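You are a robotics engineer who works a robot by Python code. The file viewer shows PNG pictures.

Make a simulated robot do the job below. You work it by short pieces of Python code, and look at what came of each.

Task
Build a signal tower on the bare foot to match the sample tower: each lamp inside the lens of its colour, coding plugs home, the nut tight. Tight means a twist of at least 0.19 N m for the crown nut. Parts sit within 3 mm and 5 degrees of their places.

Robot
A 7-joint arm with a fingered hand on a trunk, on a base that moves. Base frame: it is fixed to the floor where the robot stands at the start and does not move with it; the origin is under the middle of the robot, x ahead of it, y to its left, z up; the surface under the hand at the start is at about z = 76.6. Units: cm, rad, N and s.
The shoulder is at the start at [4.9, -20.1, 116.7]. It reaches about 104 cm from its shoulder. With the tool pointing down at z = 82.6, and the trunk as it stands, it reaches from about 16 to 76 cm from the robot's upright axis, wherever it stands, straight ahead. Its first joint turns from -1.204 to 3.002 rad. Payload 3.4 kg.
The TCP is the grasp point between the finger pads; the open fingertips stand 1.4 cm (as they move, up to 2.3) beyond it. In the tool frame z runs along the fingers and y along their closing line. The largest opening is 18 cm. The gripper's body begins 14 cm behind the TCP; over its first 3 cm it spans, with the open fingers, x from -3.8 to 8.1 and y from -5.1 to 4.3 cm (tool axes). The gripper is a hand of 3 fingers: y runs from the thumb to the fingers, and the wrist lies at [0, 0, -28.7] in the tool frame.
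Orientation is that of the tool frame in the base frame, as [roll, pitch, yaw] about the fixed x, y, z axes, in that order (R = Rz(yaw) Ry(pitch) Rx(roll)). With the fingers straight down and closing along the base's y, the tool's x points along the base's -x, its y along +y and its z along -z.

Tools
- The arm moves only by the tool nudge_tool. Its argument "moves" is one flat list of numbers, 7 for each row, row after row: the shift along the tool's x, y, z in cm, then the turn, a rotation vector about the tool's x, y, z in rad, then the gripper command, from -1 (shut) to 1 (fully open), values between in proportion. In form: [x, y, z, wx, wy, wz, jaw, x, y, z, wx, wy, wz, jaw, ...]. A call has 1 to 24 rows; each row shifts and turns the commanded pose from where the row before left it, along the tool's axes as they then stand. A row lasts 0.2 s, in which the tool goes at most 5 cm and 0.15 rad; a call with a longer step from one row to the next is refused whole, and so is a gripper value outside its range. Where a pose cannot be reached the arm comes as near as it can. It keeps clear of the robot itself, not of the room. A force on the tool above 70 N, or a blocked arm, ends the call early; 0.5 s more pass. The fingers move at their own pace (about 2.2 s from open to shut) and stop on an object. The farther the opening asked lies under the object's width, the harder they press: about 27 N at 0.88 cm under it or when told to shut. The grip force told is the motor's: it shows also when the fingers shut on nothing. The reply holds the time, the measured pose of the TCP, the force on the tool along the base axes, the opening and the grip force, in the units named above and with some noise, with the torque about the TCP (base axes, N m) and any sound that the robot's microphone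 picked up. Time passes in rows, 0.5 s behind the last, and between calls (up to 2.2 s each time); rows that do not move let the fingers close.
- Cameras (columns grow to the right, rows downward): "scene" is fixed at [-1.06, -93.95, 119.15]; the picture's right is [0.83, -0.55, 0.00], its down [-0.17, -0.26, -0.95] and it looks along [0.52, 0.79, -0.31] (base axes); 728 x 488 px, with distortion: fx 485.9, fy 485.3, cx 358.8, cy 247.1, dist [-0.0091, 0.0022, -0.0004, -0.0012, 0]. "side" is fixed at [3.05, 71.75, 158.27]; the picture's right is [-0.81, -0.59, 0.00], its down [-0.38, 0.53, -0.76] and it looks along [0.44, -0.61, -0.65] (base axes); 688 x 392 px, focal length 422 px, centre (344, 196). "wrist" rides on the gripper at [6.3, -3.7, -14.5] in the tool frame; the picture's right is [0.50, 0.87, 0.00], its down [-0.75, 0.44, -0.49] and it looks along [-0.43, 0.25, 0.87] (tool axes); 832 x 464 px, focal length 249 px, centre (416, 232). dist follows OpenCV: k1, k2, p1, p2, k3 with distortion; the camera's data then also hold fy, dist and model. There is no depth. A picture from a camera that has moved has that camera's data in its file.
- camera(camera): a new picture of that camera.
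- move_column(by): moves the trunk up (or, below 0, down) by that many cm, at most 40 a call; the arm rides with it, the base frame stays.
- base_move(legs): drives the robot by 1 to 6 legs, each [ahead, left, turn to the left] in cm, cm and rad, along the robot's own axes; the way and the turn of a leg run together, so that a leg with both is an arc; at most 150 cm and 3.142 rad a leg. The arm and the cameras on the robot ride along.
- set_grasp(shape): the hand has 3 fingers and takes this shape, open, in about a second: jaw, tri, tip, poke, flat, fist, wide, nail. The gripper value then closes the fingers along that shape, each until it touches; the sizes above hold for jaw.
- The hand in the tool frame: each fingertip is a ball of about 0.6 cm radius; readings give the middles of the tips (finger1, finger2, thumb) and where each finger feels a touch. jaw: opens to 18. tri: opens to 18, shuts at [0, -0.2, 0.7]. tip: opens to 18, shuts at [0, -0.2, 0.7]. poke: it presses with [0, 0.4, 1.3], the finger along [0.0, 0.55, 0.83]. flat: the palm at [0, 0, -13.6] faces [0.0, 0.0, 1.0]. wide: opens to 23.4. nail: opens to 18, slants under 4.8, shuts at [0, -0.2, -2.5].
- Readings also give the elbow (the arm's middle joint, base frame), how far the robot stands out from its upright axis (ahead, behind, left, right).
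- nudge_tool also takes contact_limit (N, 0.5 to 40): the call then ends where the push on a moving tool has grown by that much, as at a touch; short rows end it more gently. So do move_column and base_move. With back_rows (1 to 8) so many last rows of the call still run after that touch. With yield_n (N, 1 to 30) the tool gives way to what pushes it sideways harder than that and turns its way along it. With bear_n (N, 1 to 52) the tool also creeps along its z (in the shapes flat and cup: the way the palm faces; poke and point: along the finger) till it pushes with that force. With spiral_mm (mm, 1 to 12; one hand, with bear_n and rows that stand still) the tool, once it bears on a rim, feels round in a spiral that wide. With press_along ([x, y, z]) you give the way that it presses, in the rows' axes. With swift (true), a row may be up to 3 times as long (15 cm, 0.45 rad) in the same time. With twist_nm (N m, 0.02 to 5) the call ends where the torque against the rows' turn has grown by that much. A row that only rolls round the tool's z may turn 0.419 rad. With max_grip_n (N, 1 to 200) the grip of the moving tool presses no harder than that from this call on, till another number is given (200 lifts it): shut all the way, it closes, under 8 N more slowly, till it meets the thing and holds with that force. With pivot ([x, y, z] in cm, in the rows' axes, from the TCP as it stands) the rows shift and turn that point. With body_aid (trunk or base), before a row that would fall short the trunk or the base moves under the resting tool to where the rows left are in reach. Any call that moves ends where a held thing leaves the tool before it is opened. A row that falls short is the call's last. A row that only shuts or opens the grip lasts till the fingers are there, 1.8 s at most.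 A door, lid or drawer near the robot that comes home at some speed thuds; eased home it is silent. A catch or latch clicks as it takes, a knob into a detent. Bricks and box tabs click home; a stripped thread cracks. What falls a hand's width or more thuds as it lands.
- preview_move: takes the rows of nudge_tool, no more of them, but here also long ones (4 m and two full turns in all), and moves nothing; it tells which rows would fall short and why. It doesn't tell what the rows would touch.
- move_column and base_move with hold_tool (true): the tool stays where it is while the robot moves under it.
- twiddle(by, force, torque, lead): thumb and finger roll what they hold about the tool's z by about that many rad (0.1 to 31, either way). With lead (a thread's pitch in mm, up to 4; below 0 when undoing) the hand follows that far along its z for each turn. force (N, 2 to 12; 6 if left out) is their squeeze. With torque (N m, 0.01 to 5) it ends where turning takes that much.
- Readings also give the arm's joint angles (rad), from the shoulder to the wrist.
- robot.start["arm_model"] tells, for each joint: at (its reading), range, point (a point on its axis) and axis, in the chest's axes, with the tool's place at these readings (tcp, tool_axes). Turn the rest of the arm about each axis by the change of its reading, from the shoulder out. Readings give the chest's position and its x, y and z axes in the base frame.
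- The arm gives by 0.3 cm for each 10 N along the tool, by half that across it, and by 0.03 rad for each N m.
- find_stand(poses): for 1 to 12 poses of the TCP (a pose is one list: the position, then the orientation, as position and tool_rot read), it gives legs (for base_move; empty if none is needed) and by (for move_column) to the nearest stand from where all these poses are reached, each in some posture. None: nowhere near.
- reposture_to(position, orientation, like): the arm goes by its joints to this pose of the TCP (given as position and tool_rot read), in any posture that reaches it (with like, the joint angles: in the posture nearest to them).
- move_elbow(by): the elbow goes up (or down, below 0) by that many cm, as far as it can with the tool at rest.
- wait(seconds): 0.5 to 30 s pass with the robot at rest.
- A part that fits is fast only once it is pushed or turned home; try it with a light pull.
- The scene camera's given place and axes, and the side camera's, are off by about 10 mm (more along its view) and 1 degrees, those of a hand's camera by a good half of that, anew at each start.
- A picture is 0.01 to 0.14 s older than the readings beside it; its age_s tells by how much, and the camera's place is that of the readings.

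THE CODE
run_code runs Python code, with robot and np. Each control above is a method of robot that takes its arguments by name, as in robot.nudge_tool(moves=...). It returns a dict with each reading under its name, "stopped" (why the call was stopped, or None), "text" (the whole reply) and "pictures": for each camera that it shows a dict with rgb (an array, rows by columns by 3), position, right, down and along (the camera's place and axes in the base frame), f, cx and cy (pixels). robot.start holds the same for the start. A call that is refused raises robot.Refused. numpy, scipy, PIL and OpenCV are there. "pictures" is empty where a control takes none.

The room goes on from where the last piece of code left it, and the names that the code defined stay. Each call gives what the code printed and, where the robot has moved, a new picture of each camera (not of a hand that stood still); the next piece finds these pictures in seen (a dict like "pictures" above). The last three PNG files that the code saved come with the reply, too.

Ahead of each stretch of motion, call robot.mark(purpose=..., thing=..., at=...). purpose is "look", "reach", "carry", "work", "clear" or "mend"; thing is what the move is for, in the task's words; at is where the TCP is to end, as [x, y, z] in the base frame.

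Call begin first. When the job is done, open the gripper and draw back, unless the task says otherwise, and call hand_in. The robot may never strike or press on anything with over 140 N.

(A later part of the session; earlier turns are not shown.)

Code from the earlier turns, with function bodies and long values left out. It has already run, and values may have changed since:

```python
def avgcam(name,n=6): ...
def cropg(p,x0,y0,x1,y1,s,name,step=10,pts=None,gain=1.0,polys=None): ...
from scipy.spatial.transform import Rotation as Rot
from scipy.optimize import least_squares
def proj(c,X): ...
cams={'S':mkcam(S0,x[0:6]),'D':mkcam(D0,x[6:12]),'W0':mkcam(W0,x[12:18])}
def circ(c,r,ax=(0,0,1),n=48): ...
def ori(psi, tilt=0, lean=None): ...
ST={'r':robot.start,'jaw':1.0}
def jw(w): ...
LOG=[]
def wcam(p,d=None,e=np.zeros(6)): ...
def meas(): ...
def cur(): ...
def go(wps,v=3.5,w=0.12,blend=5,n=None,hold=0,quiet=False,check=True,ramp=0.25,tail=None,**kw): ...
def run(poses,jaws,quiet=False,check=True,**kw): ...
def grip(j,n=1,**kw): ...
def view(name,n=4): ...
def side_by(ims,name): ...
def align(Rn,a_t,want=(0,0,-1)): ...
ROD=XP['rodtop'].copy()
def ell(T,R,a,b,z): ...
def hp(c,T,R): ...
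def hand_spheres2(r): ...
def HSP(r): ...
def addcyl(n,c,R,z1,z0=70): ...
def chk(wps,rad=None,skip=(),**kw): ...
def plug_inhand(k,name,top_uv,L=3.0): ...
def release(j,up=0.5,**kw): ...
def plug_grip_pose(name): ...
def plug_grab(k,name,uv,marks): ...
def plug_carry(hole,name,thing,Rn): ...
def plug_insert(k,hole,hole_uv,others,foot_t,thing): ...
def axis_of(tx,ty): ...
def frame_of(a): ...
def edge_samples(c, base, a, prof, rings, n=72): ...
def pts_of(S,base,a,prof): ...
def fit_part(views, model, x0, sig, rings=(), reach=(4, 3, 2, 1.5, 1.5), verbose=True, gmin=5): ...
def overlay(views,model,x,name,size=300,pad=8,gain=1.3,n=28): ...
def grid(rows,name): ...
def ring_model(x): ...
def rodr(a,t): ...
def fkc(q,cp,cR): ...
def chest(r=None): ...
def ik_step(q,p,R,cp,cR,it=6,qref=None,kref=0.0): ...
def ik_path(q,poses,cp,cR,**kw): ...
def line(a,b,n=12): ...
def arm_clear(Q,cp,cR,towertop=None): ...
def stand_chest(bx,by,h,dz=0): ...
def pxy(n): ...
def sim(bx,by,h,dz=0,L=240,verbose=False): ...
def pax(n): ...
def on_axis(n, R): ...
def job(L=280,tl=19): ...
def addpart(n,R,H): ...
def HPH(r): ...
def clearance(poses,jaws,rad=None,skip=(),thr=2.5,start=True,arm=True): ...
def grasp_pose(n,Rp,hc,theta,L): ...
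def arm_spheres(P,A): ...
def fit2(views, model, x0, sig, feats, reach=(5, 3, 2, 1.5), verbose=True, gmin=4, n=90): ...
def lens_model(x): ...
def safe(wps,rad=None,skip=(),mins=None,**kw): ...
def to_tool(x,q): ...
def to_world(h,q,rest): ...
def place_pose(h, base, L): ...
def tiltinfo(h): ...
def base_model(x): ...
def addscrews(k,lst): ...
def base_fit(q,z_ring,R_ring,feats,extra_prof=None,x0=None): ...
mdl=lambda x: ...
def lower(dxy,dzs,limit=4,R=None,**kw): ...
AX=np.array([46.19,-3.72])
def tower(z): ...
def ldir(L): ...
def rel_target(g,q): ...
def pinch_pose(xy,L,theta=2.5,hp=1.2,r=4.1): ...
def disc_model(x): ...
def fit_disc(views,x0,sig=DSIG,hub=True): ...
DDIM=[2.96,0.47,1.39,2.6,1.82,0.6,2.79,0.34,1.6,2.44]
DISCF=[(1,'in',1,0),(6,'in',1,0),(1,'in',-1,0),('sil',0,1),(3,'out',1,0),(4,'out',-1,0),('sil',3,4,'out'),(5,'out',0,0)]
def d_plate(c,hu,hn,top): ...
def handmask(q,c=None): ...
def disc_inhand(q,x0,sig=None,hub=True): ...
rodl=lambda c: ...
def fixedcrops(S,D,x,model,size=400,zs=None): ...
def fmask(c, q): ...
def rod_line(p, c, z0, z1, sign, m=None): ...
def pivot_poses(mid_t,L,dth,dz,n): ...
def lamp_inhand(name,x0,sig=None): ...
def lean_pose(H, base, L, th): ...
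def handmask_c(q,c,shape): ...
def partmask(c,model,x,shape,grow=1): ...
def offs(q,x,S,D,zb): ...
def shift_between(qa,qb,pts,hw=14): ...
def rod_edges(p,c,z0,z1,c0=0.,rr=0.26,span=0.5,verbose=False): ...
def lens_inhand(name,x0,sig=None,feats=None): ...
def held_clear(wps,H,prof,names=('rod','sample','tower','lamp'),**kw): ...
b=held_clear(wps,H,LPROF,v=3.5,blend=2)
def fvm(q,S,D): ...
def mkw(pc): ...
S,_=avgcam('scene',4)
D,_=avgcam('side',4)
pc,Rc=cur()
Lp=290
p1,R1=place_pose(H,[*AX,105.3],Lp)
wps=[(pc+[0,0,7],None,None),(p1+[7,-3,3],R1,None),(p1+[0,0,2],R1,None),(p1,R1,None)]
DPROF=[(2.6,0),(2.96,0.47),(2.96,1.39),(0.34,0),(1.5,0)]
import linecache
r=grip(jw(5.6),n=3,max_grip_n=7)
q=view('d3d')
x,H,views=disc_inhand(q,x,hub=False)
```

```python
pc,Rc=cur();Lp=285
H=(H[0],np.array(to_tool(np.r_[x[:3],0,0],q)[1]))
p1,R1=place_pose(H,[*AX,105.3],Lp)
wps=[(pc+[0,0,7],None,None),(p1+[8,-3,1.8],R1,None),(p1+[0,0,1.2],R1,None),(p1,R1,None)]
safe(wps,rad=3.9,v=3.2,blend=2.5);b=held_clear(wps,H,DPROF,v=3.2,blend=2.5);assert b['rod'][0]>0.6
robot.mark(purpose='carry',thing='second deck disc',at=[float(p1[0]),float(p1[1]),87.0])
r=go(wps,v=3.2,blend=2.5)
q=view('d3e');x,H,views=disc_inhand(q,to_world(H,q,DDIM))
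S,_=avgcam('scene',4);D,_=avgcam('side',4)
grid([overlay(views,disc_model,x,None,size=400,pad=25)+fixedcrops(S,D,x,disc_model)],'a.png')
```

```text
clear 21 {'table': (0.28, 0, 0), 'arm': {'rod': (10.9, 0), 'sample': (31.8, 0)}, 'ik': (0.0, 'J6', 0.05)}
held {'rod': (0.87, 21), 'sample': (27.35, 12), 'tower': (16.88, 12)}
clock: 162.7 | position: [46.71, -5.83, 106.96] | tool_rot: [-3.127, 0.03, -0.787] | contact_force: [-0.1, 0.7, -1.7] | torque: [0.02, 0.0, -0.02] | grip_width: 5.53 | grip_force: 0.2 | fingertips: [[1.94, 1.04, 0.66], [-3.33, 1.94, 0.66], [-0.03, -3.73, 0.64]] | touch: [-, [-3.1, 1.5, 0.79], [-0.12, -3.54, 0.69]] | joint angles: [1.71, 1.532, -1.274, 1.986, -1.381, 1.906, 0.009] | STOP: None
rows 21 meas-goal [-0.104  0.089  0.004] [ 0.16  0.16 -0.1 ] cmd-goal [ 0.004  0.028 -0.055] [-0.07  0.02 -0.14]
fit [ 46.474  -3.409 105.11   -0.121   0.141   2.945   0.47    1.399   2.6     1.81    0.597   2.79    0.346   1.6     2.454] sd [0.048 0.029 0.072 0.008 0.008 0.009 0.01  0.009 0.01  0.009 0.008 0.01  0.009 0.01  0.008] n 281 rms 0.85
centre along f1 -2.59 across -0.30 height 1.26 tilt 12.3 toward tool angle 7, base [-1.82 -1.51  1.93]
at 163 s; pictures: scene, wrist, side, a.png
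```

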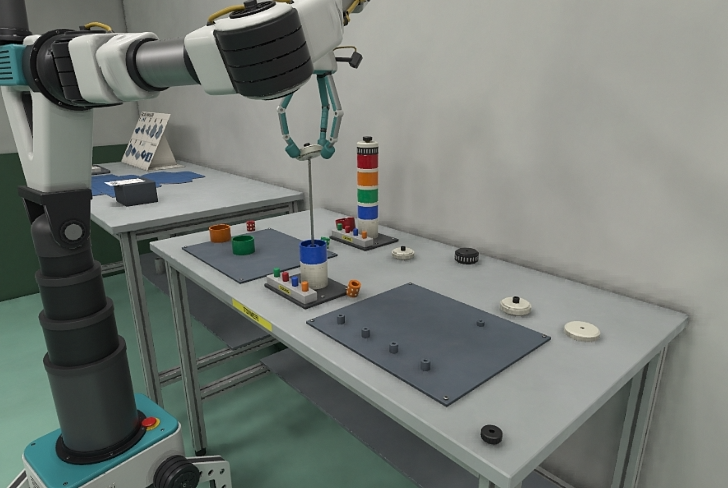

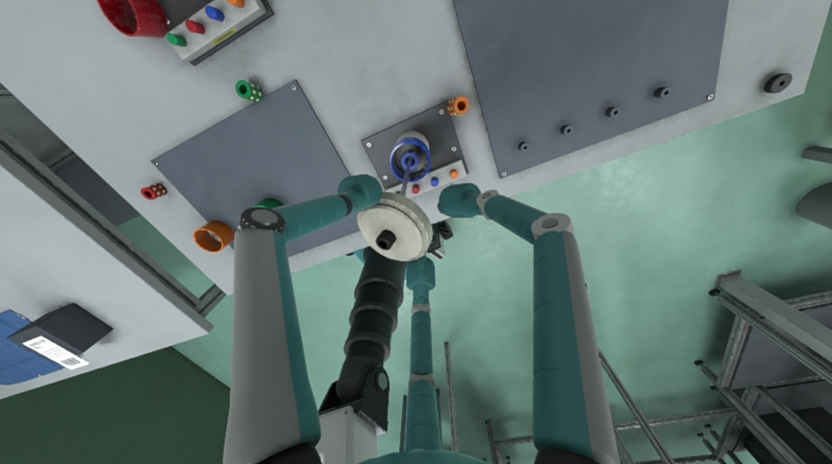

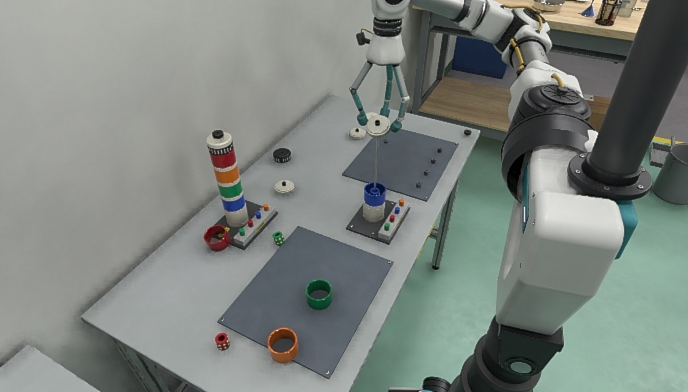

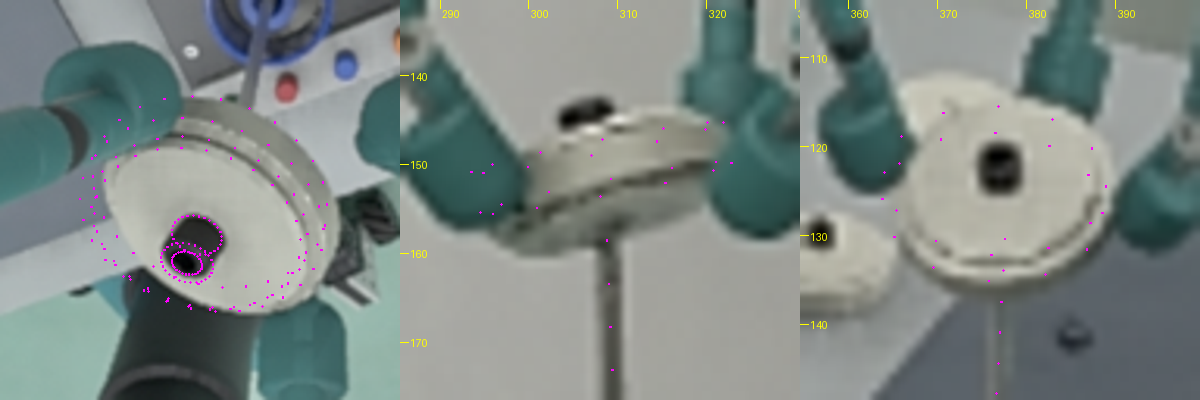

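```python
views=[(q,wcam(q),handmask(q))]
best=[]
cw=wcam(q)
for tx,ty,z in ((-0.15,0.3,105.3),(-0.2,0.4,105.3),(-0.1,0.25,105.2),(-0.25,0.3,105.3)):
    a=axis_of(tx,ty);hubtop=np.array(x[:3])+2.79*axis_of(x[3],x[4]);x0=np.r_[hubtop-2.79*a,tx,ty,DDIM]
    xx=fit2(views,disc_model,x0,[.5,.5,.3,.2,.2]+[.005]*10,DISCF,reach=(4,3,2,1.5,1.2));best.append(xx)
fv=fvm(q,S,D)
grid([overlay(views,disc_model,xx,None,size=400,pad=15)+overlay(fv,disc_model,xx,None,size=400,pad=8,n=20) for xx in best[:2]],'a.png')
```

```text
fit [ 46.289  -3.95  105.085  -0.076   0.408   2.96    0.47    1.39    2.6     1.821   0.598   2.789   0.34    1.6     2.441] sd [0.035 0.022 0.058 0.005 0.005 0.005 0.005 0.005 0.005 0.005 0.004 0.005 0.005 0.005 0.005] n 302 rms 0.62
fit [ 46.294  -3.953 105.093  -0.076   0.409   2.96    0.47    1.39    2.6     1.821   0.598   2.789   0.34    1.6     2.441] sd [0.035 0.022 0.058 0.005 0.005 0.005 0.005 0.005 0.005 0.005 0.004 0.005 0.005 0.005 0.005] n 302 rms 0.63
fit [ 46.286  -3.948 105.08   -0.075   0.408   2.96    0.47    1.39    2.6     1.821   0.598   2.789   0.34    1.6     2.441] sd [0.035 0.022 0.058 0.005 0.005 0.005 0.005 0.005 0.005 0.005 0.004 0.005 0.005 0.005 0.005] n 302 rms 0.62
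fit [ 46.292  -3.952 105.09   -0.076   0.408   2.96    0.47    1.39    2.6     1.821   0.598   2.789   0.34    1.6     2.441] sd [0.035 0.022 0.058 0.005 0.005 0.005 0.005 0.005 0.005 0.005 0.004 0.005 0.005 0.005 0.005] n 302 rms 0.63
at 163 s; pictures: a.png
```

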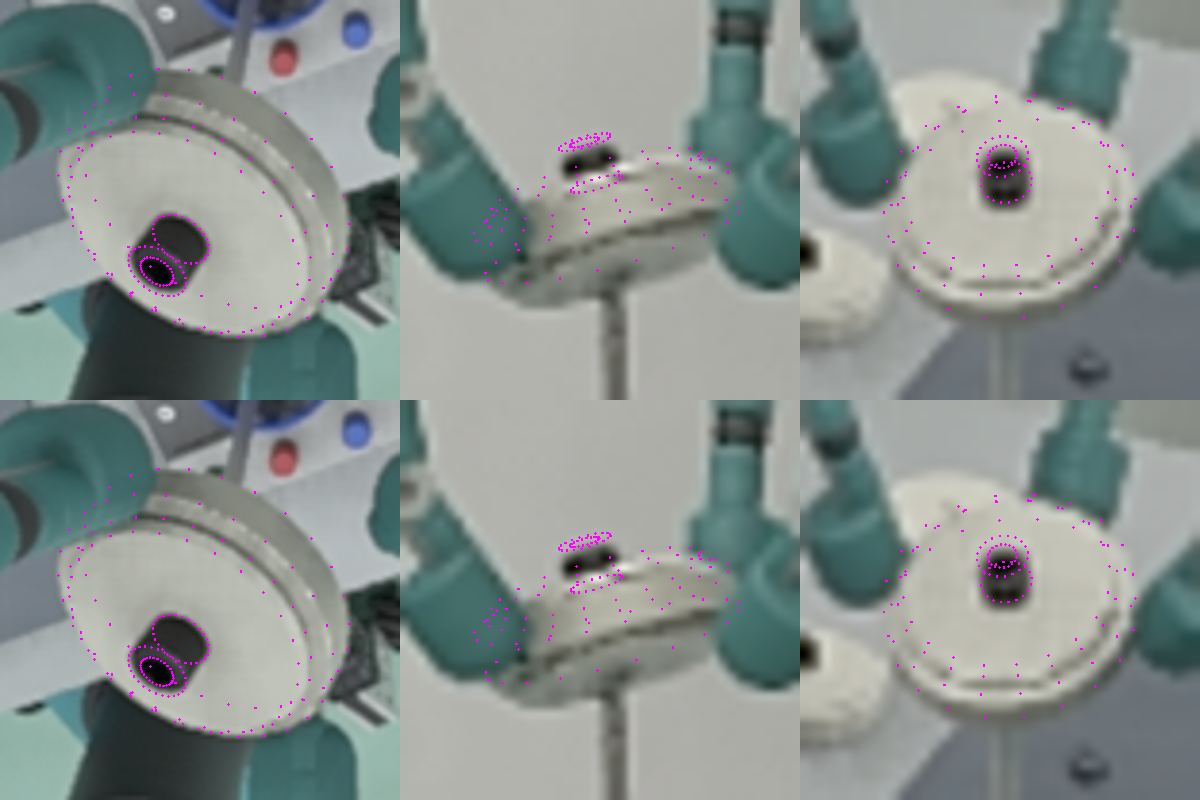

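```python
xw=best[0]
FX=[(1,'edge',0,0),(0,'edge',1,0),(3,'out',1,0),(4,'out',-1,0),('sil',3,4,'out'),('sil',0,1)]
xa=fit2(fv,disc_model,xw-np.r_[0,0,0.3,np.zeros(12)],[.3,.3,.3,.005,.005]+[.003]*10,[(4,'out',-1,0),('sil',3,4,'out'),(0,'edge',1,0)],reach=(2,1.5,1.2))
xb=fit2(views+fv,disc_model,xa,[.3,.3,.3,.03,.03]+[.003]*10,DISCF,reach=(2,1.5,1.2))
T,R=q['tcp']
for xx in (xw,xa,xb):
    b,a,_=disc_model(xx)
    out=[]
    for t in list(q['tips'])+[np.array(u) for u in ST['r']['touch'] if u is not None]:
        P=T+R@t-b;h=P@a;out.append((round(float(h),2),round(float(np.linalg.norm(P-h*a)),2)))
    P=np.r_[AX,ROD[2]]-b;h=P@a
    m=T+R@(q['tips'][1]+q['tips'][2])/2-b;mh=m@a
    print('tips h,r',out,'rod top h %.2f r %.2f'%(h,np.linalg.norm(P-h*a)),'pinch mid off',(m-mh*a).round(2))
side_by([cropg(S,292,138,326,172,18,None,gain=1.3,polys=[proj(cams['S'],circ(np.array(xa[:3]),r_,axis_of(xa[3],xa[4]),24)) for r_ in (0.34,2.44)]),cropg(S,292,138,326,172,18,None,gain=1.3)],'a.png')
```

```text
fit [ 46.689  -4.474 104.963  -0.074   0.408   2.96    0.47    1.39    2.6     1.821   0.597   2.789   0.34    1.6     2.441] sd [0.047 0.063 0.029 0.005 0.005 0.003 0.003 0.003 0.003 0.003 0.003 0.003 0.003 0.003 0.003] n 171 rms 0.49
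fit [ 46.622  -4.429 104.46   -0.094   0.433   2.959   0.47    1.39    2.6     1.821   0.597   2.789   0.341   1.6     2.441] sd [0.023 0.017 0.02  0.007 0.007 0.003 0.003 0.003 0.003 0.003 0.003 0.003 0.003 0.003 0.003] n 731 rms 0.6
tips h,r [(-0.51, 4.23), (1.09, 3.49), (1.28, 3.14), (1.0, 2.99), (1.22, 2.94)] rod top h -0.51 r 0.48 pinch mid off [-0.05 -0.49  0.19]
tips h,r [(-0.17, 3.72), (1.43, 3.72), (1.62, 2.84), (1.33, 3.22), (1.56, 2.63)] rod top h -0.18 r 1.04 pinch mid off [-0.43 -0.09  0.  ]
tips h,r [(0.17, 3.97), (1.9, 3.67), (2.02, 2.91), (1.81, 3.17), (1.97, 2.71)] rod top h 0.29 r 0.78 pinch mid off [-0.3  -0.34  0.12]
at 163 s; pictures: a.png
```

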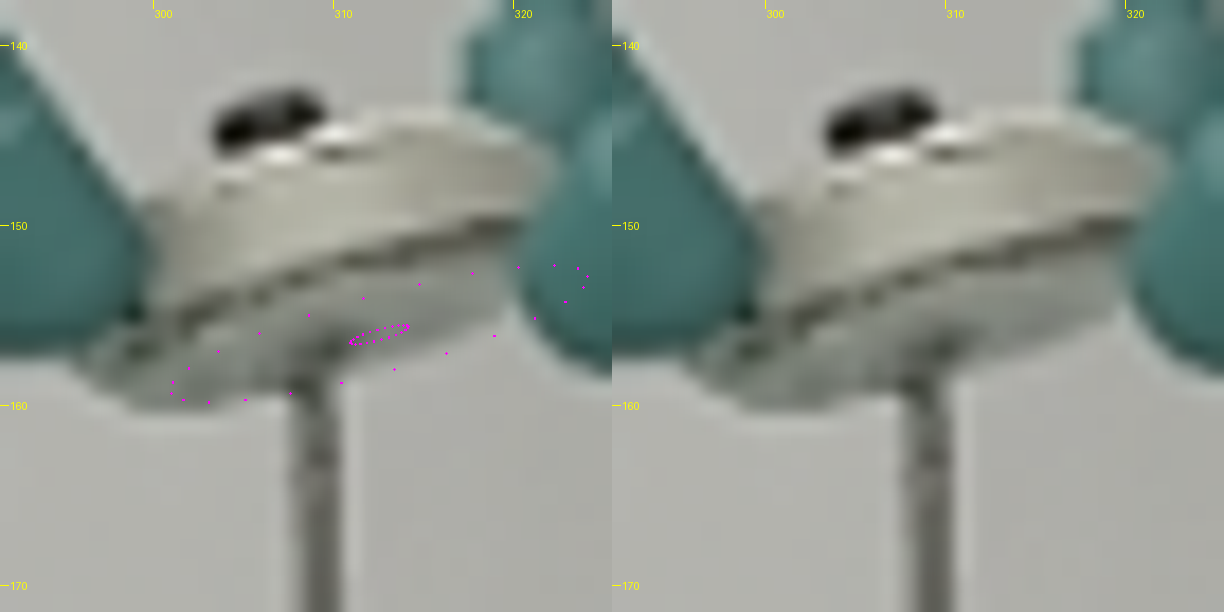

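```python
cw=wcam(q)
for z0,z1 in ((88,93),(93,98),(98,100.5)):
    o,n,w=rod_edges(q,cw,z0,z1);print(z0,'rod off %.3f w %.2f'%(o,w),n.round(2),'bore-rod %.3f'%((xw[:3]-np.r_[AX,0])@n-o))
v=(xw[:3]+1.5*axis_of(xw[3],xw[4])-cw['C']);v/=np.linalg.norm(v)
for d in (0,0.2,0.4):
    xx=xw.copy();xx[:3]+=d*v;print(d,xx[:3],'scene px bore',proj(cams['S'],xx[:3]),'hubtop',proj(cams['S'],xx[:3]+2.79*axis_of(xx[3],xx[4])),'side hubtop',proj(cams['D'],xx[:3]+2.79*axis_of(xx[3],xx[4])))
print('rod top px',proj(cams['S'],[*AX,ROD[2]]),proj(cams['D'],[*AX,ROD[2]]))
S,_=avgcam('scene',10);D,_=avgcam('side',10)
rows=[]
for d in (0.1,0.4):
    xx=xw.copy();xx[:3]+=d*v;b,a,pr=disc_model(xx)
    rows.append([cropg(p,int(cu[0])-17,int(cu[1])-17,int(cu[0])+17,int(cu[1])+17,15,None,gain=1.2,polys=[proj(c,circ(b+h*a,r_,a,40)) for r_,h in ((2.96,.47),(2.96,1.39),(0.6,2.79),(0.34,0))]) for p,c in ((S,cams['S']),(D,cams['D'])) for cu in [proj(c,[*AX,105.6])]])
grid(rows,'a.png')
```

```text
88 rod off 0.070 w 0.57 [0.47 0.88 0.  ] bore-rod -0.227
93 rod off 0.044 w 0.55 [0.47 0.88 0.  ] bore-rod -0.201
98 rod off 0.051 w 0.56 [0.47 0.88 0.  ] bore-rod -0.208
0 [ 46.289  -3.95  105.085] scene px bore [309.603 155.38 ] hubtop [305.793 142.143] side hubtop [376.746 120.148]
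0.2 [ 46.198  -3.898 104.914] scene px bore [309.121 156.231] hubtop [305.312 143.002] side hubtop [376.929 120.994]
0.4 [ 46.107  -3.846 104.744] scene px bore [308.64  157.082] hubtop [304.833 143.859] side hubtop [377.113 121.84 ]
rod top px [308.782 158.532] [377.573 130.385]
at 163 s; pictures: a.png
```

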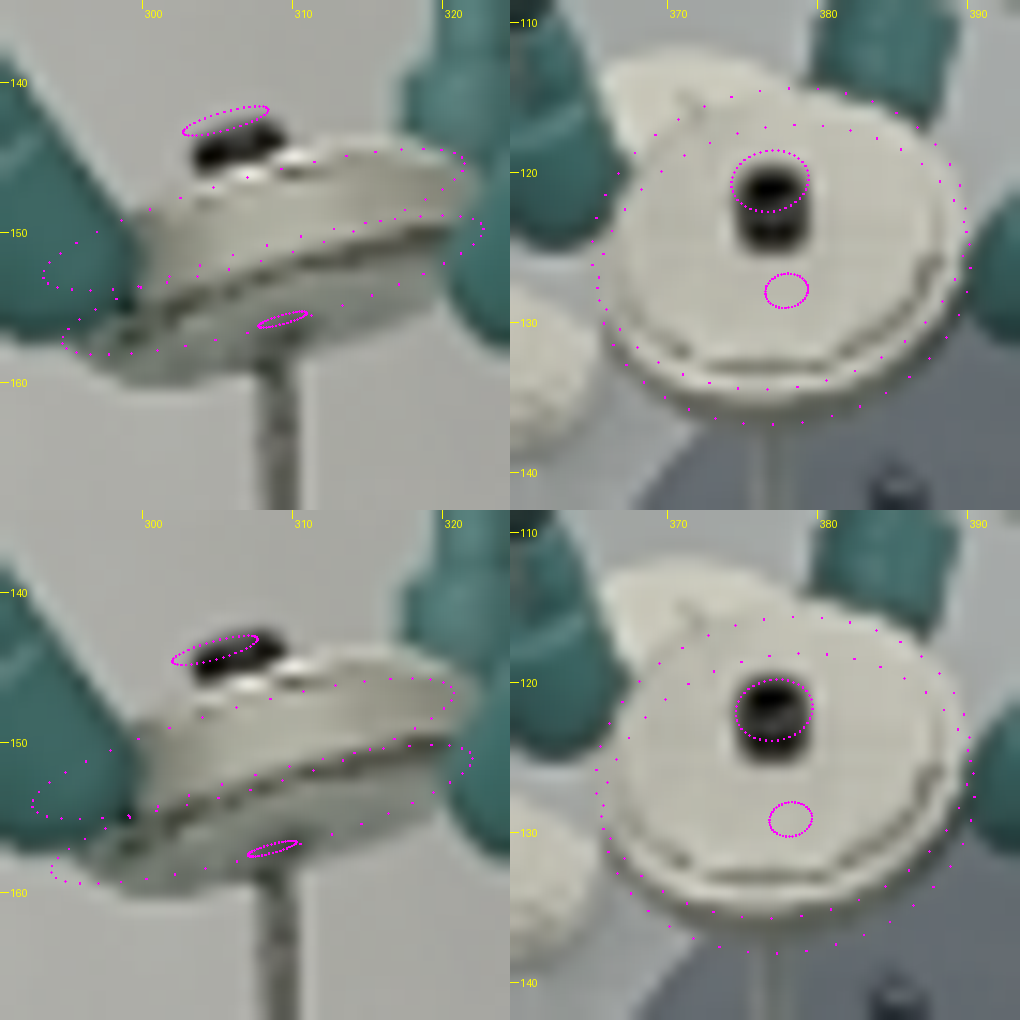

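```python
robot.mark(purpose='mend',thing='second deck disc',at=[float(v) for v in cur()[0]])
r=grip(jw(4.85),n=5,max_grip_n=6)
print([round(float(np.hypot(*t[:2])),2) for t in r['fingertips']])
def disc_inhand2(name,x0,sig=None):
    q=view(name);views=[(q,wcam(q),handmask(q))]
    x=fit2(views,disc_model,x0,sig or [.4,.4,.25,.2,.2]+[.005]*10,DISCF,reach=(5,4,3,2,1.5,1.2))
    H=to_tool(x,q);b,a=H;out=[]
    for t in q['tips']:
        P=t-b;h=P@a;out.append((round(float(h),2),round(float(np.linalg.norm(P-h*a)),2)))
    m=(q['tips'][1]+q['tips'][2])/2-b;print(tiltinfo(H),'tips h,r',out,'pinch off %.2f'%np.linalg.norm(m-(m@a)*a))
    return q,x,H,views
q,x,H,views=disc_inhand2('d3f',xw)
S,_=avgcam('scene',6);D,_=avgcam('side',6)
grid([overlay(views,disc_model,x,None,size=400,pad=25)+[cropg(S,292,138,326,172,12,None,gain=1.3),cropg(D,360,110,394,144,12,None,gain=1.2)]],'a.png')
```

```text
clock: 164.4 | position: [46.91, -5.94, 106.97] | tool_rot: [-3.127, 0.03, -0.787] | contact_force: [-0.5, 0.0, 0.6] | mean force: [0.07, -0.19, -0.27] | torque: [0.02, 0.01, 0.02] | grip_width: 5.03 | grip_force: 6.2 | fingertips: [[1.08, 0.74, 0.48], [-3.08, 1.86, 0.73], [-0.01, -3.57, 0.72]] | touch: [-, [-3.0, 1.62, 0.81], [-0.05, -3.47, 0.72]] | joint angles: [1.709, 1.532, -1.276, 1.984, -1.382, 1.904, 0.005] | STOP: None
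rows 5 meas-goal [ 0.091 -0.049  0.069] [0.23 0.15 0.03] cmd-goal [ 0.001 -0.021  0.041] [ 0.1  -0.03  0.11]
[1.31, 3.6, 3.57]
fit [ 46.425  -4.14  105.     -0.075   0.434   2.957   0.47    1.392   2.6     1.819   0.595   2.789   0.34    1.6     2.445] sd [0.038 0.022 0.062 0.005 0.006 0.005 0.005 0.005 0.005 0.005 0.004 0.005 0.005 0.005 0.005] n 295 rms 0.74
tilt 25.7 toward tool angle 34, base [-1.56 -0.9   2.03] tips h,r [(0.05, 3.47), (1.04, 3.24), (1.28, 3.1)] pinch off 0.60
at 164 s; pictures: scene, wrist, side, a.png
```

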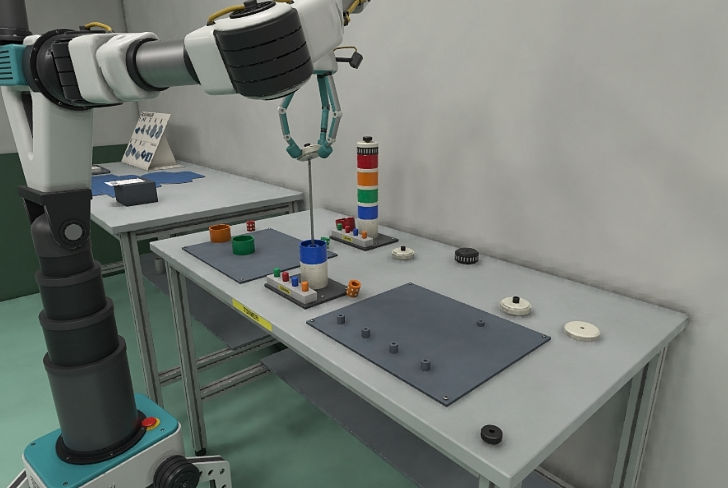

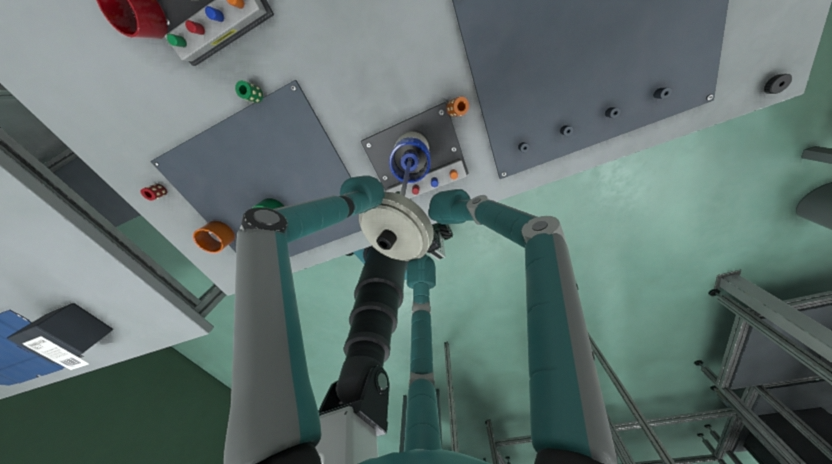

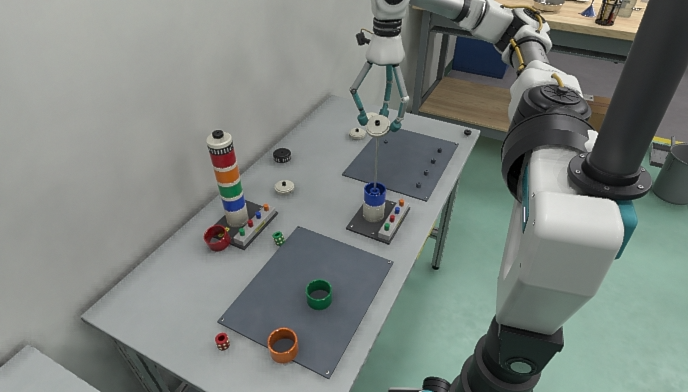

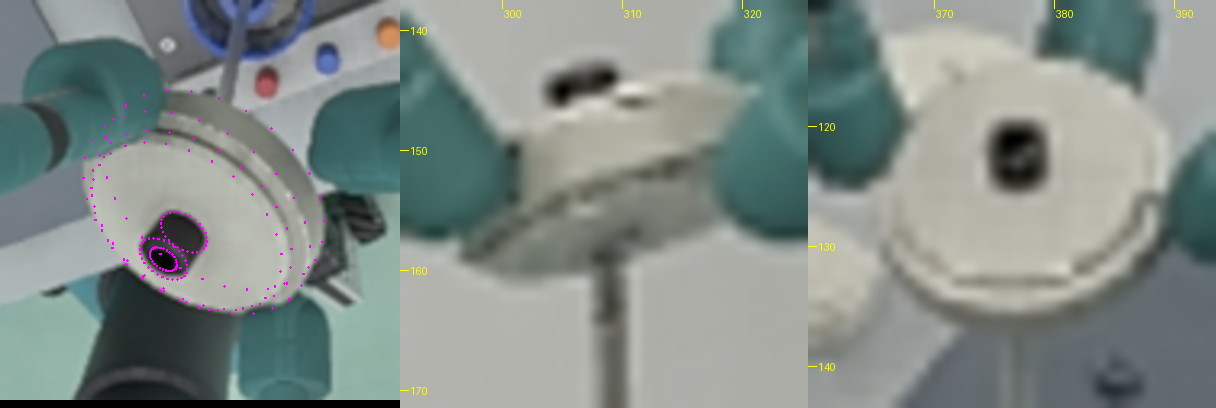

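```python
rr=robot.camera(camera='wrist');print(rr['text'])
q,x,H,views=disc_inhand2('d3g',x)
pc,Rc=cur();b0=pc+Rc@H[0];print('cmd base',b0)
R1=align(Rc,H[1],(0,0,1));print('lean',np.degrees(np.arccos(-R1[2,2])),np.degrees(np.arctan2(-R1[1,2],-R1[0,2]))%360)
def about(H,b0,R0,b1,R1,n,lift=0.):
    out=[];w=Rot.from_matrix(R1@R0.T).as_rotvec()
    for t in np.arange(1,n+1)/n:
        s=0.5-0.5*np.cos(np.pi*t);R=Rot.from_rotvec(w*s).as_matrix()@R0;b=b0+(b1-b0)*s+[0,0,lift*min(1,3*t)];out.append((b-R@H[0],R))
    return out
P=about(H,b0,Rc,b0+[-0.1,0.3,0],R1,8,0.45)
print(clearance(P,[ST['jaw']]*len(P),rad=3.6))
pe,Re=P[-1];print(clearance(P+[(pe-[0,0,z],Re) for z in (4,8,12,16,19.4)],[ST['jaw']]*(len(P)+5),rad=3.6))
```

```text
taken
fit [ 46.441  -4.148 105.025  -0.079   0.435   2.956   0.47    1.394   2.6     1.818   0.593   2.788   0.34    1.6     2.448] sd [0.038 0.022 0.062 0.005 0.006 0.005 0.005 0.005 0.005 0.005 0.004 0.005 0.005 0.005 0.005] n 299 rms 0.68
tilt 25.7 toward tool angle 34, base [-1.54 -0.9   2.01] tips h,r [(0.03, 3.45), (1.03, 3.25), (1.25, 3.09)] pinch off 0.58
cmd base [ 46.353  -4.126 104.993]
lean 25.725193234398432 281.03650832642325
{'arm': {'rod': (26.9, 0), 'sample': (43.8, 0)}, 'ik': (0.0, 'J6', 0.11)}
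{'rod': (2.28, 13, 2), 'tower': (0.36, 13, 1), 'arm': {'rod': (12.3, 12), 'sample': (40.0, 12)}, 'ik': (0.0, 'J6', 0.11)}
at 164 s; pictures: none, as the robot has not moved
```

```python
robot.mark(purpose='carry',thing='second deck disc',at=[46.3,-5.5,88.0])
P=about(H,b0,Rc,np.r_[46.30,-3.75,b0[2]],R1,8,0.4)
r=run(P,[ST['jaw']]*len(P))
q,x,H,views=disc_inhand2('d3h',to_world(H,{'tcp':meas()},DDIM))
S,_=avgcam('scene',6);D,_=avgcam('side',6)
o,n,w=rod_edges(q,wcam(q),88,98);print('rod off %.3f w %.2f'%(o,w),n.round(2),'bore-rod %.3f'%((x[:3]-np.r_[AX,0])@n-o))
grid([overlay(views,disc_model,x,None,size=400,pad=25)+[cropg(S,292,138,326,172,12,None,gain=1.3),cropg(D,360,110,394,144,12,None,gain=1.2)]],'a.png')
```

```text
clock: 166.6 | position: [46.84, -6.2, 106.55] | tool_rot: [-2.88, 0.369, -0.736] | contact_force: [0.7, -0.5, -0.4] | torque: [-0.02, 0.0, 0.02] | grip_width: 4.91 | grip_force: 4.6 | fingertips: [[0.88, 0.52, 0.5], [-3.08, 1.86, 0.73], [-0.02, -3.57, 0.7]] | touch: [[0.48, 0.26, 0.16], [-3.0, 1.63, 0.85], [-0.07, -3.41, 0.66]] | joint angles: [1.625, 1.716, -1.358, 1.831, -1.08, 1.662, -0.3] | STOP: None
rows 8 meas-goal [-0.044 -0.041  0.125] [-0.03  0.08  0.04] cmd-goal [-0.005  0.007 -0.007] [-0.04  0.12 -0.01]
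fit [ 46.241  -3.855 105.453  -0.006   0.065   2.957   0.47    1.392   2.6     1.818   0.596   2.79    0.339   1.6     2.445] sd [0.045 0.048 0.051 0.005 0.005 0.005 0.005 0.005 0.005 0.005 0.004 0.005 0.005 0.005 0.005] n 297 rms 0.76
tilt 29.4 toward tool angle 35, base [-1.49 -0.84  2.04] tips h,r [(0.0, 3.13), (1.03, 3.23), (1.33, 3.1)] pinch off 0.60
rod off -0.189 w 0.55 [0.74 0.67 0.  ] bore-rod 0.136
at 167 s; pictures: scene, wrist, side, a.png
```

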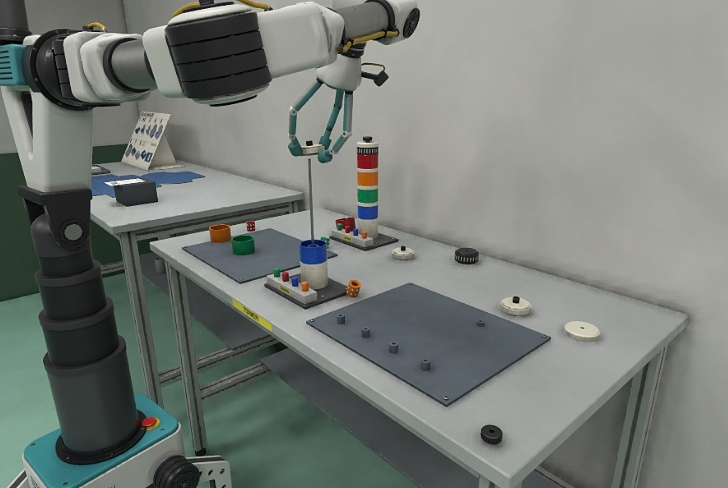

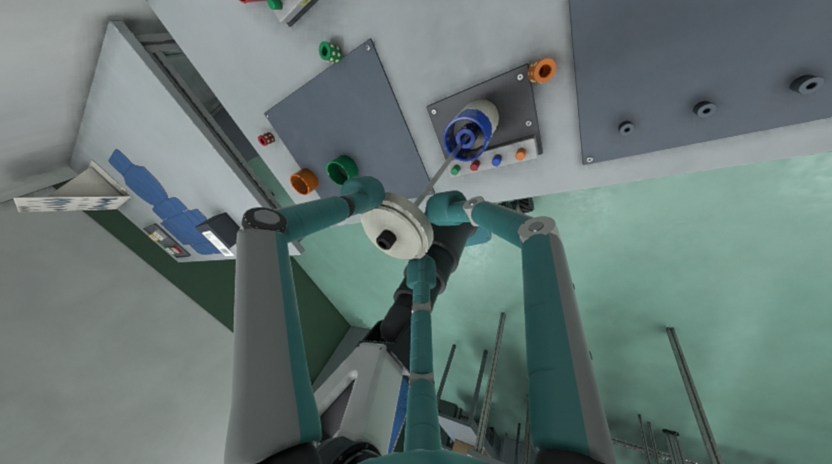

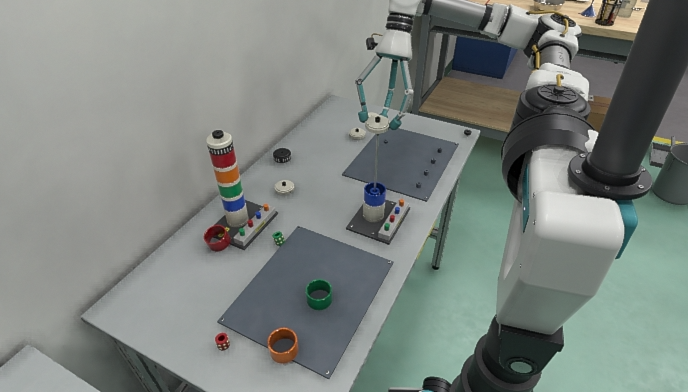

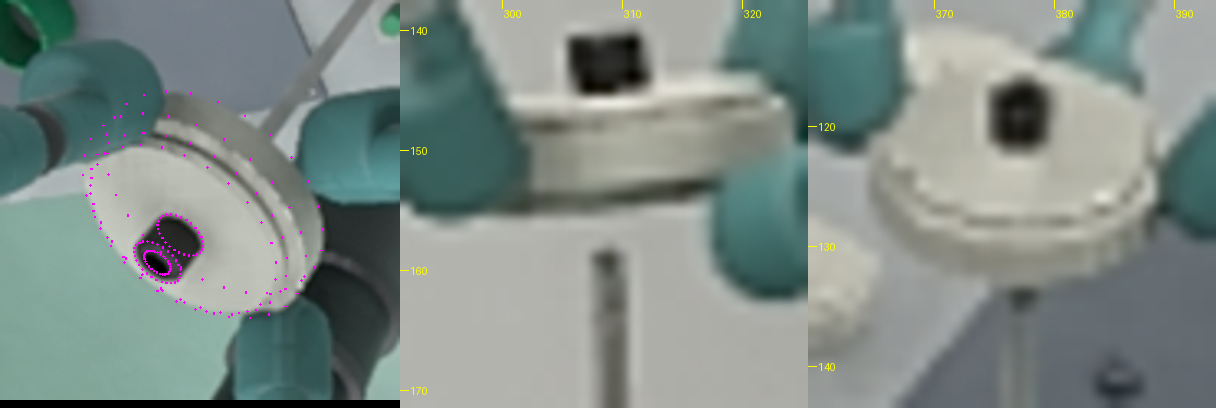

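```python
def dark_centroid(p,uv,hw=5,hh=None,thr=0.5):
    hh=hh or hw;u,v=int(round(uv[0])),int(round(uv[1]));g=p['f32'][v-hh:v+hh+1,u-hw:u+hw+1].mean(2);lo,hi=g.min(),np.percentile(g,75)
    w=np.clip((lo+(hi-lo)*0.75-g)/((hi-lo)*0.5),0,1);yy,xx=np.mgrid[-hh:hh+1,-hw:hw+1];return np.array([u+(w*xx).sum()/w.sum(),v+(w*yy).sum()/w.sum()])
def hub_vs_rod(S,D,x,h=2.3):
    a=axis_of(x[3],x[4]);P0=np.array(x[:3])+h*a
    us=dark_centroid(S,proj(cams['S'],P0)+[0,1],5,4);ud=dark_centroid(D,proj(cams['D'],P0)+[0,1],4,4)
    s=least_squares(lambda P:np.r_[proj(cams['S'],P)-us,proj(cams['D'],P)-ud]*[1,0.5,1,0.5],P0);b=s.x-h*a
    oS,nS,wS=rod_edges(S,cams['S'],100,103.8);oD,nD,wD=rod_edges(D,cams['D'],99,102)
    print('hub px',us,ud,'res',s.fun.round(2),'base',b,'rod offs',round(oS,3),round(oD,3))
    return b,(oS,nS),(oD,nD)
b,(oS,nS),(oD,nD)=hub_vs_rod(S,D,x)
A=np.array([nS[:2],nD[:2],n[:2]]);y=np.array([(b[:2]-AX)@nS[:2]-oS,(b[:2]-AX)@nD[:2]-oD,(x[:2]-AX)@n[:2]-o]);print(y)
d,res,_,_=np.linalg.lstsq(A,y,rcond=None);print('bore-rod',d,A@d-y)
```

```text
hub px [308.785 142.912] [377.151 119.129] res [-0.02  0.05 -0.01 -0.06] base [ 46.417  -3.742 105.233] rod offs 0.01 0.162
[ 0.203 -0.348  0.136]
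bore-rod [0.271 0.033] [0.023 0.097 0.086]
at 167 s; pictures: none, as the robot has not moved
```

```python
pc,Rc=cur();b0=pc+Rc@H[0];R1=align(Rc,H[1],(0,0,1));R1=Rot.from_rotvec(Rot.from_matrix(R1@Rc.T).as_rotvec()*1.15).as_matrix()@Rc
b1=b0+[-0.23,0.02,-0.2]
P=about(H,b0,Rc,b1,R1,2)+[(b1-[0,0,z]-R1@H[0],R1) for z in (0.25,0.5,0.75,1.1,1.6,2.1,2.6)]
r=run(P,[ST['jaw']]*len(P),contact_limit=3)
q,x,H,views=disc_inhand2('d3i',to_world(H,{'tcp':meas()},DDIM))
S,_=avgcam('scene',6);D,_=avgcam('side',6)
grid([overlay(views,disc_model,x,None,size=400,pad=25)+[cropg(S,292,142,326,176,12,None,gain=1.3),cropg(D,360,114,394,148,12,None,gain=1.2)]],'a.png')
```

```text
clock: 169.1 | position: [46.66, -5.92, 103.42] | tool_rot: [-2.822, 0.424, -0.713] | contact_force: [-0.8, 0.0, -0.1] | torque: [0.01, 0.0, -0.02] | grip_width: 4.89 | grip_force: 4.0 | fingertips: [[0.88, 0.52, 0.5], [-3.08, 1.86, 0.73], [-0.02, -3.57, 0.7]] | touch: [[0.57, 0.33, 0.22], [-3.06, 1.64, 0.84], [-0.08, -3.54, 0.69]] | joint angles: [1.574, 1.768, -1.436, 1.834, -1.03, 1.548, -0.405] | STOP: None
rows 9 meas-goal [ 0.005  0.288 -0.015] [ 0.09 -0.06  0.07] cmd-goal [ 0.014 -0.001  0.014] [-0.05 -0.08  0.08]
fit [ 46.091  -3.529 102.549  -0.015   0.015   2.961   0.47    1.39    2.6     1.819   0.6     2.79    0.34    1.6     2.439] sd [0.047 0.051 0.048 0.005 0.004 0.005 0.005 0.005 0.005 0.005 0.004 0.005 0.005 0.005 0.005] n 297 rms 0.51
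tilt 31.1 toward tool angle 34, base [-1.46 -0.86  1.98] tips h,r [(-0.13, 3.09), (1.0, 3.25), (1.25, 3.08)] pinch off 0.59
at 169 s; pictures: scene, wrist, side, a.png
```

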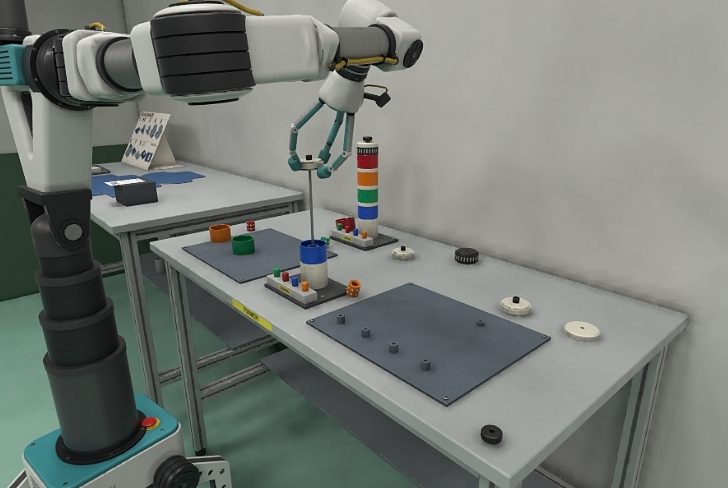

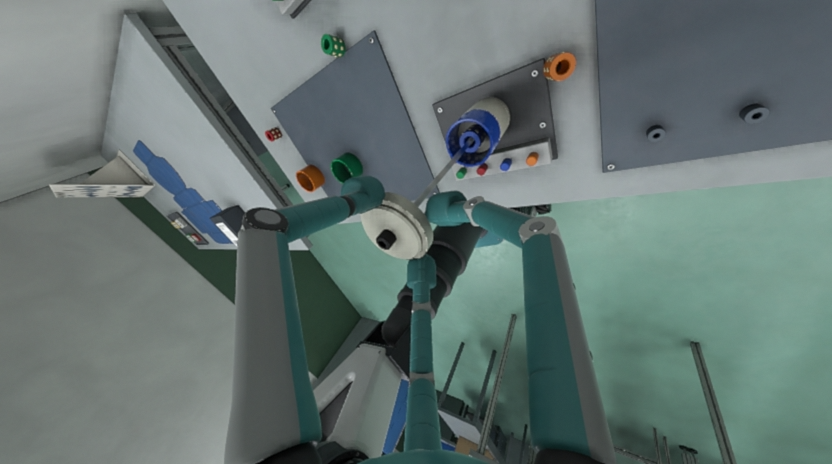

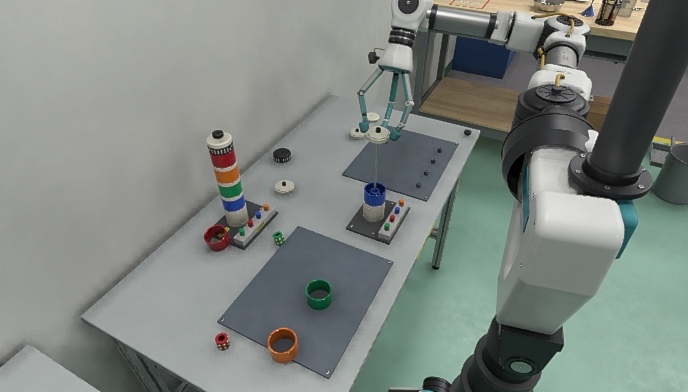

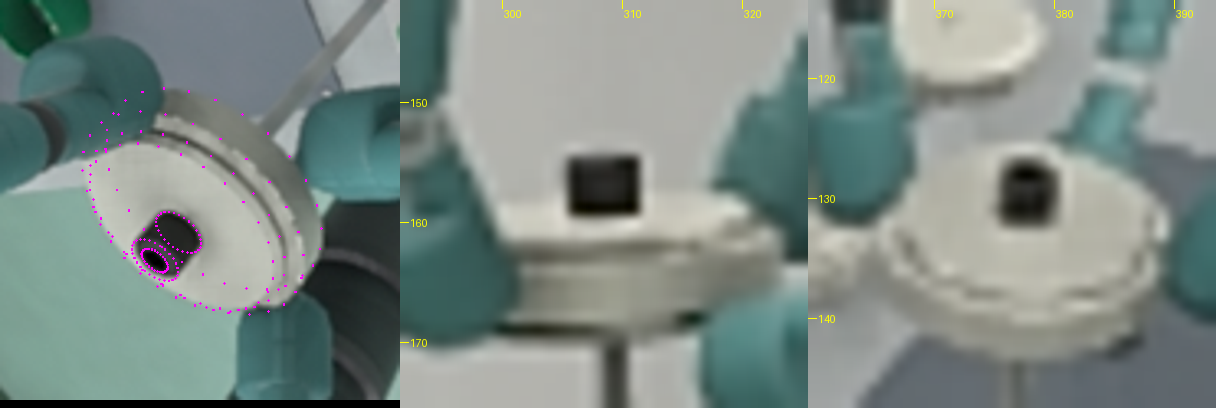

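```python
pc,Rc=cur();wps=[(pc-[0,0,15.0],None,None)]
safe(wps,rad=3.6,v=2.2,skip=('tower',))
r=go(wps,v=2.2)
q,x,H,views=disc_inhand2('d3j',to_world(H,{'tcp':meas()},DDIM))
S,_=avgcam('scene',6);D,_=avgcam('side',6)
T,R=q['tcp'];print('f1',T+R@q['tips'][0])
cs=proj(cams['S'],[*AX,87]).astype(int);cd=proj(cams['D'],[*AX,87]).astype(int)
grid([overlay(views,disc_model,x,None,size=400,pad=25)+[cropg(S,cs[0]-20,cs[1]-20,cs[0]+24,cs[1]+20,10,None,gain=1.3),cropg(D,cd[0]-20,cd[1]-20,cd[0]+20,cd[1]+20,10,None,gain=1.2)]],'a.png')
```

```text
clear 10 {'rod': (2.11, 10, 2), 'arm': {'rod': (14.3, 9), 'sample': (41.5, 9)}, 'ik': (0.0, 'J6', 0.46)}
clock: 171.6 | position: [46.62, -6.28, 88.52] | tool_rot: [-2.822, 0.424, -0.714] | contact_force: [0.9, 0.1, 0.3] | torque: [0.0, 0.0, -0.03] | grip_width: 5.05 | grip_force: 5.7 | fingertips: [[0.88, 0.46, 0.43], [-3.08, 1.86, 0.73], [0.0, -3.66, 0.67]] | touch: [[0.5, 0.25, 0.11], [-2.88, 1.49, 0.65], [-0.12, -3.54, 0.69]] | joint angles: [1.403, 1.759, -1.686, 1.824, -1.061, 1.189, -0.616] | STOP: None
rows 10 meas-goal [-0.05  -0.071  0.071] [ 0.14  0.02 -0.07] cmd-goal [-0.003  0.023 -0.022] [-0.04 -0.03 -0.04]
fit [45.974 -3.712 87.575 -0.005 -0.009  2.961  0.47   1.391  2.6    1.821  0.6    2.788  0.341  1.6    2.44 ] sd [0.045 0.053 0.047 0.005 0.005 0.005 0.005 0.005 0.005 0.005 0.004 0.005 0.005 0.005 0.005] n 258 rms 0.57
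tilt 29.6 toward tool angle 34, base [-1.59 -0.89  2.14] tips h,r [(0.1, 3.29), (1.08, 3.26), (1.4, 3.23)] pinch off 0.74
f1 [46.857 -6.884 87.654]
at 172 s; pictures: scene, wrist, side, a.png
```

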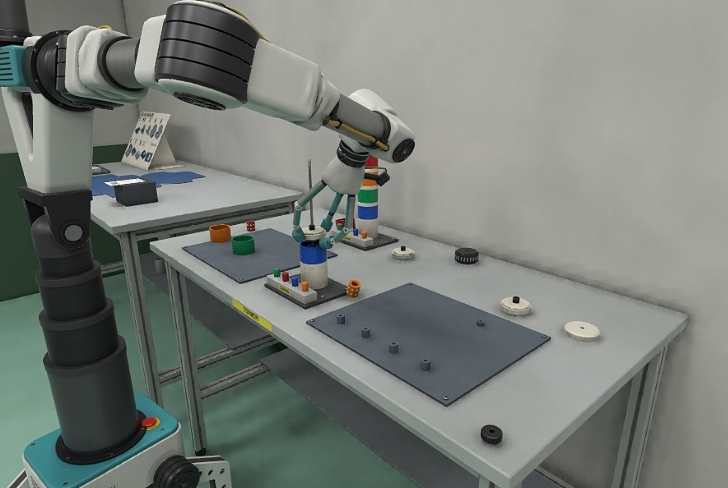

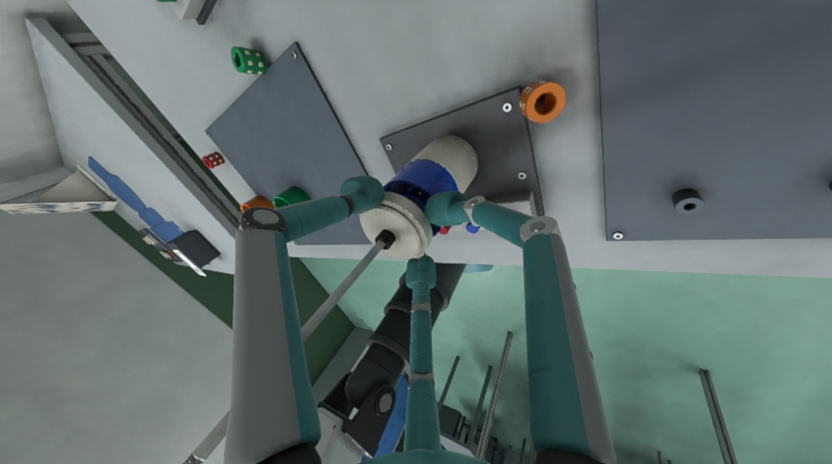

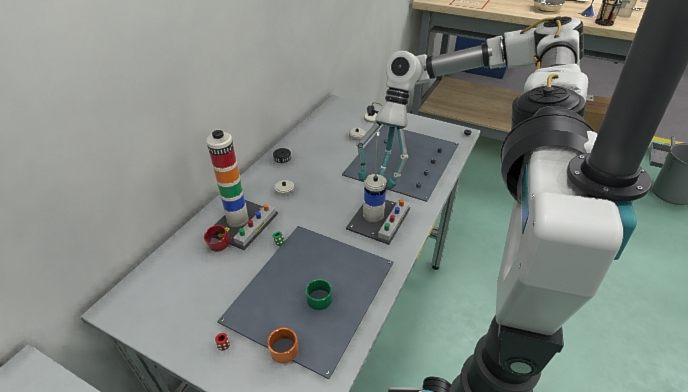

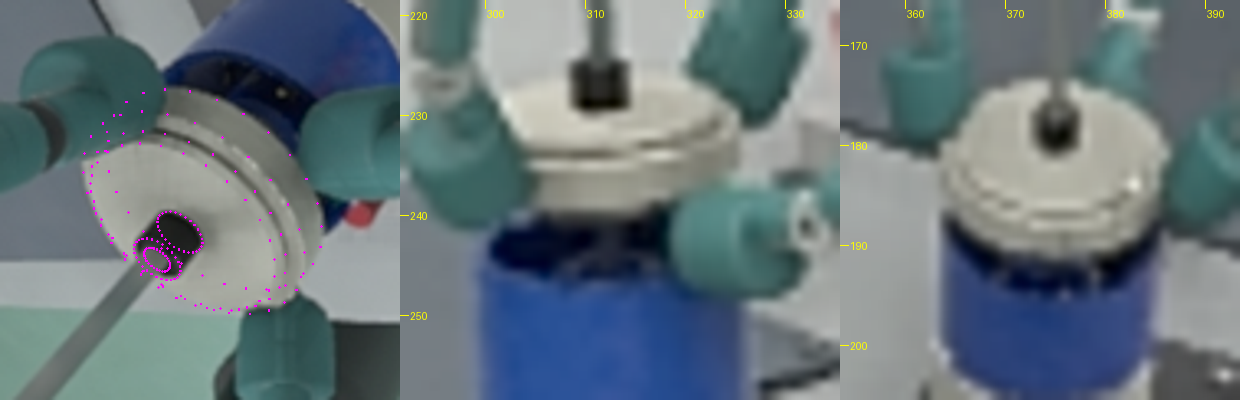

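```python
tower(87.55)
pc,Rc=cur();j0=ST['jaw'];ST['jaw']=jw(7.2)
addpart('lampG',1.25,2.75)
for L in (195,215,235):
    g,Rg=grasp_pose('lampG',1.25,2.0,20.5,L);pre=g+[0,0,5.0]
    print(L,g,'abs tilt',np.degrees(np.arccos(-Rg[2,2])))
    wps=[(pc+ldir(281)*1+[0,0,1.5],None,None),(pc+ldir(290)*6.5+[0,0,3],None,None),([58,-6,91],ori(260-150,18),jw(6)),(pre+[-0.5,-5,3],Rg,jw(4)),(pre,Rg,jw(4)),(g,Rg,None)]
    chk(wps,v=3.8,blend=2.5)
ST['jaw']=j0
```

```text
195 [61.679 18.86  78.956] abs tilt 2.9430064094376696
clear 25 {'table': (1.58, 25, 0), 'lampG': (0.73, 25, 0), 'tower': (0.92, 0, 1), 'matL': (0.98, 25, 0), 'arm': {'rod': (3.9, 24), 'sample': (4.3, 24)}, 'ik': (0.0, 'J6', 0.56)}
215 [61.729 18.772 78.946] abs tilt 8.128092816982797
clear 21 {'table': (1.51, 21, 0), 'lampG': (0.71, 20, 2), 'tower': (0.92, 0, 1), 'matL': (0.91, 21, 0), 'arm': {'rod': (3.9, 20), 'sample': (5.9, 20)}, 'ik': (0.0, 'J6', 0.64)}
235 [61.804 18.706 78.927] abs tilt 14.212162160773339
clear 19 {'table': (1.36, 19, 0), 'lampG': (0.68, 18, 2), 'tower': (0.92, 0, 1), 'matL': (0.76, 19, 0), 'arm': {'rod': (3.9, 18), 'sample': (6.9, 17)}, 'ik': (0.0, 'J6', 0.66)}
at 172 s; pictures: none, as the robot has not moved
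```

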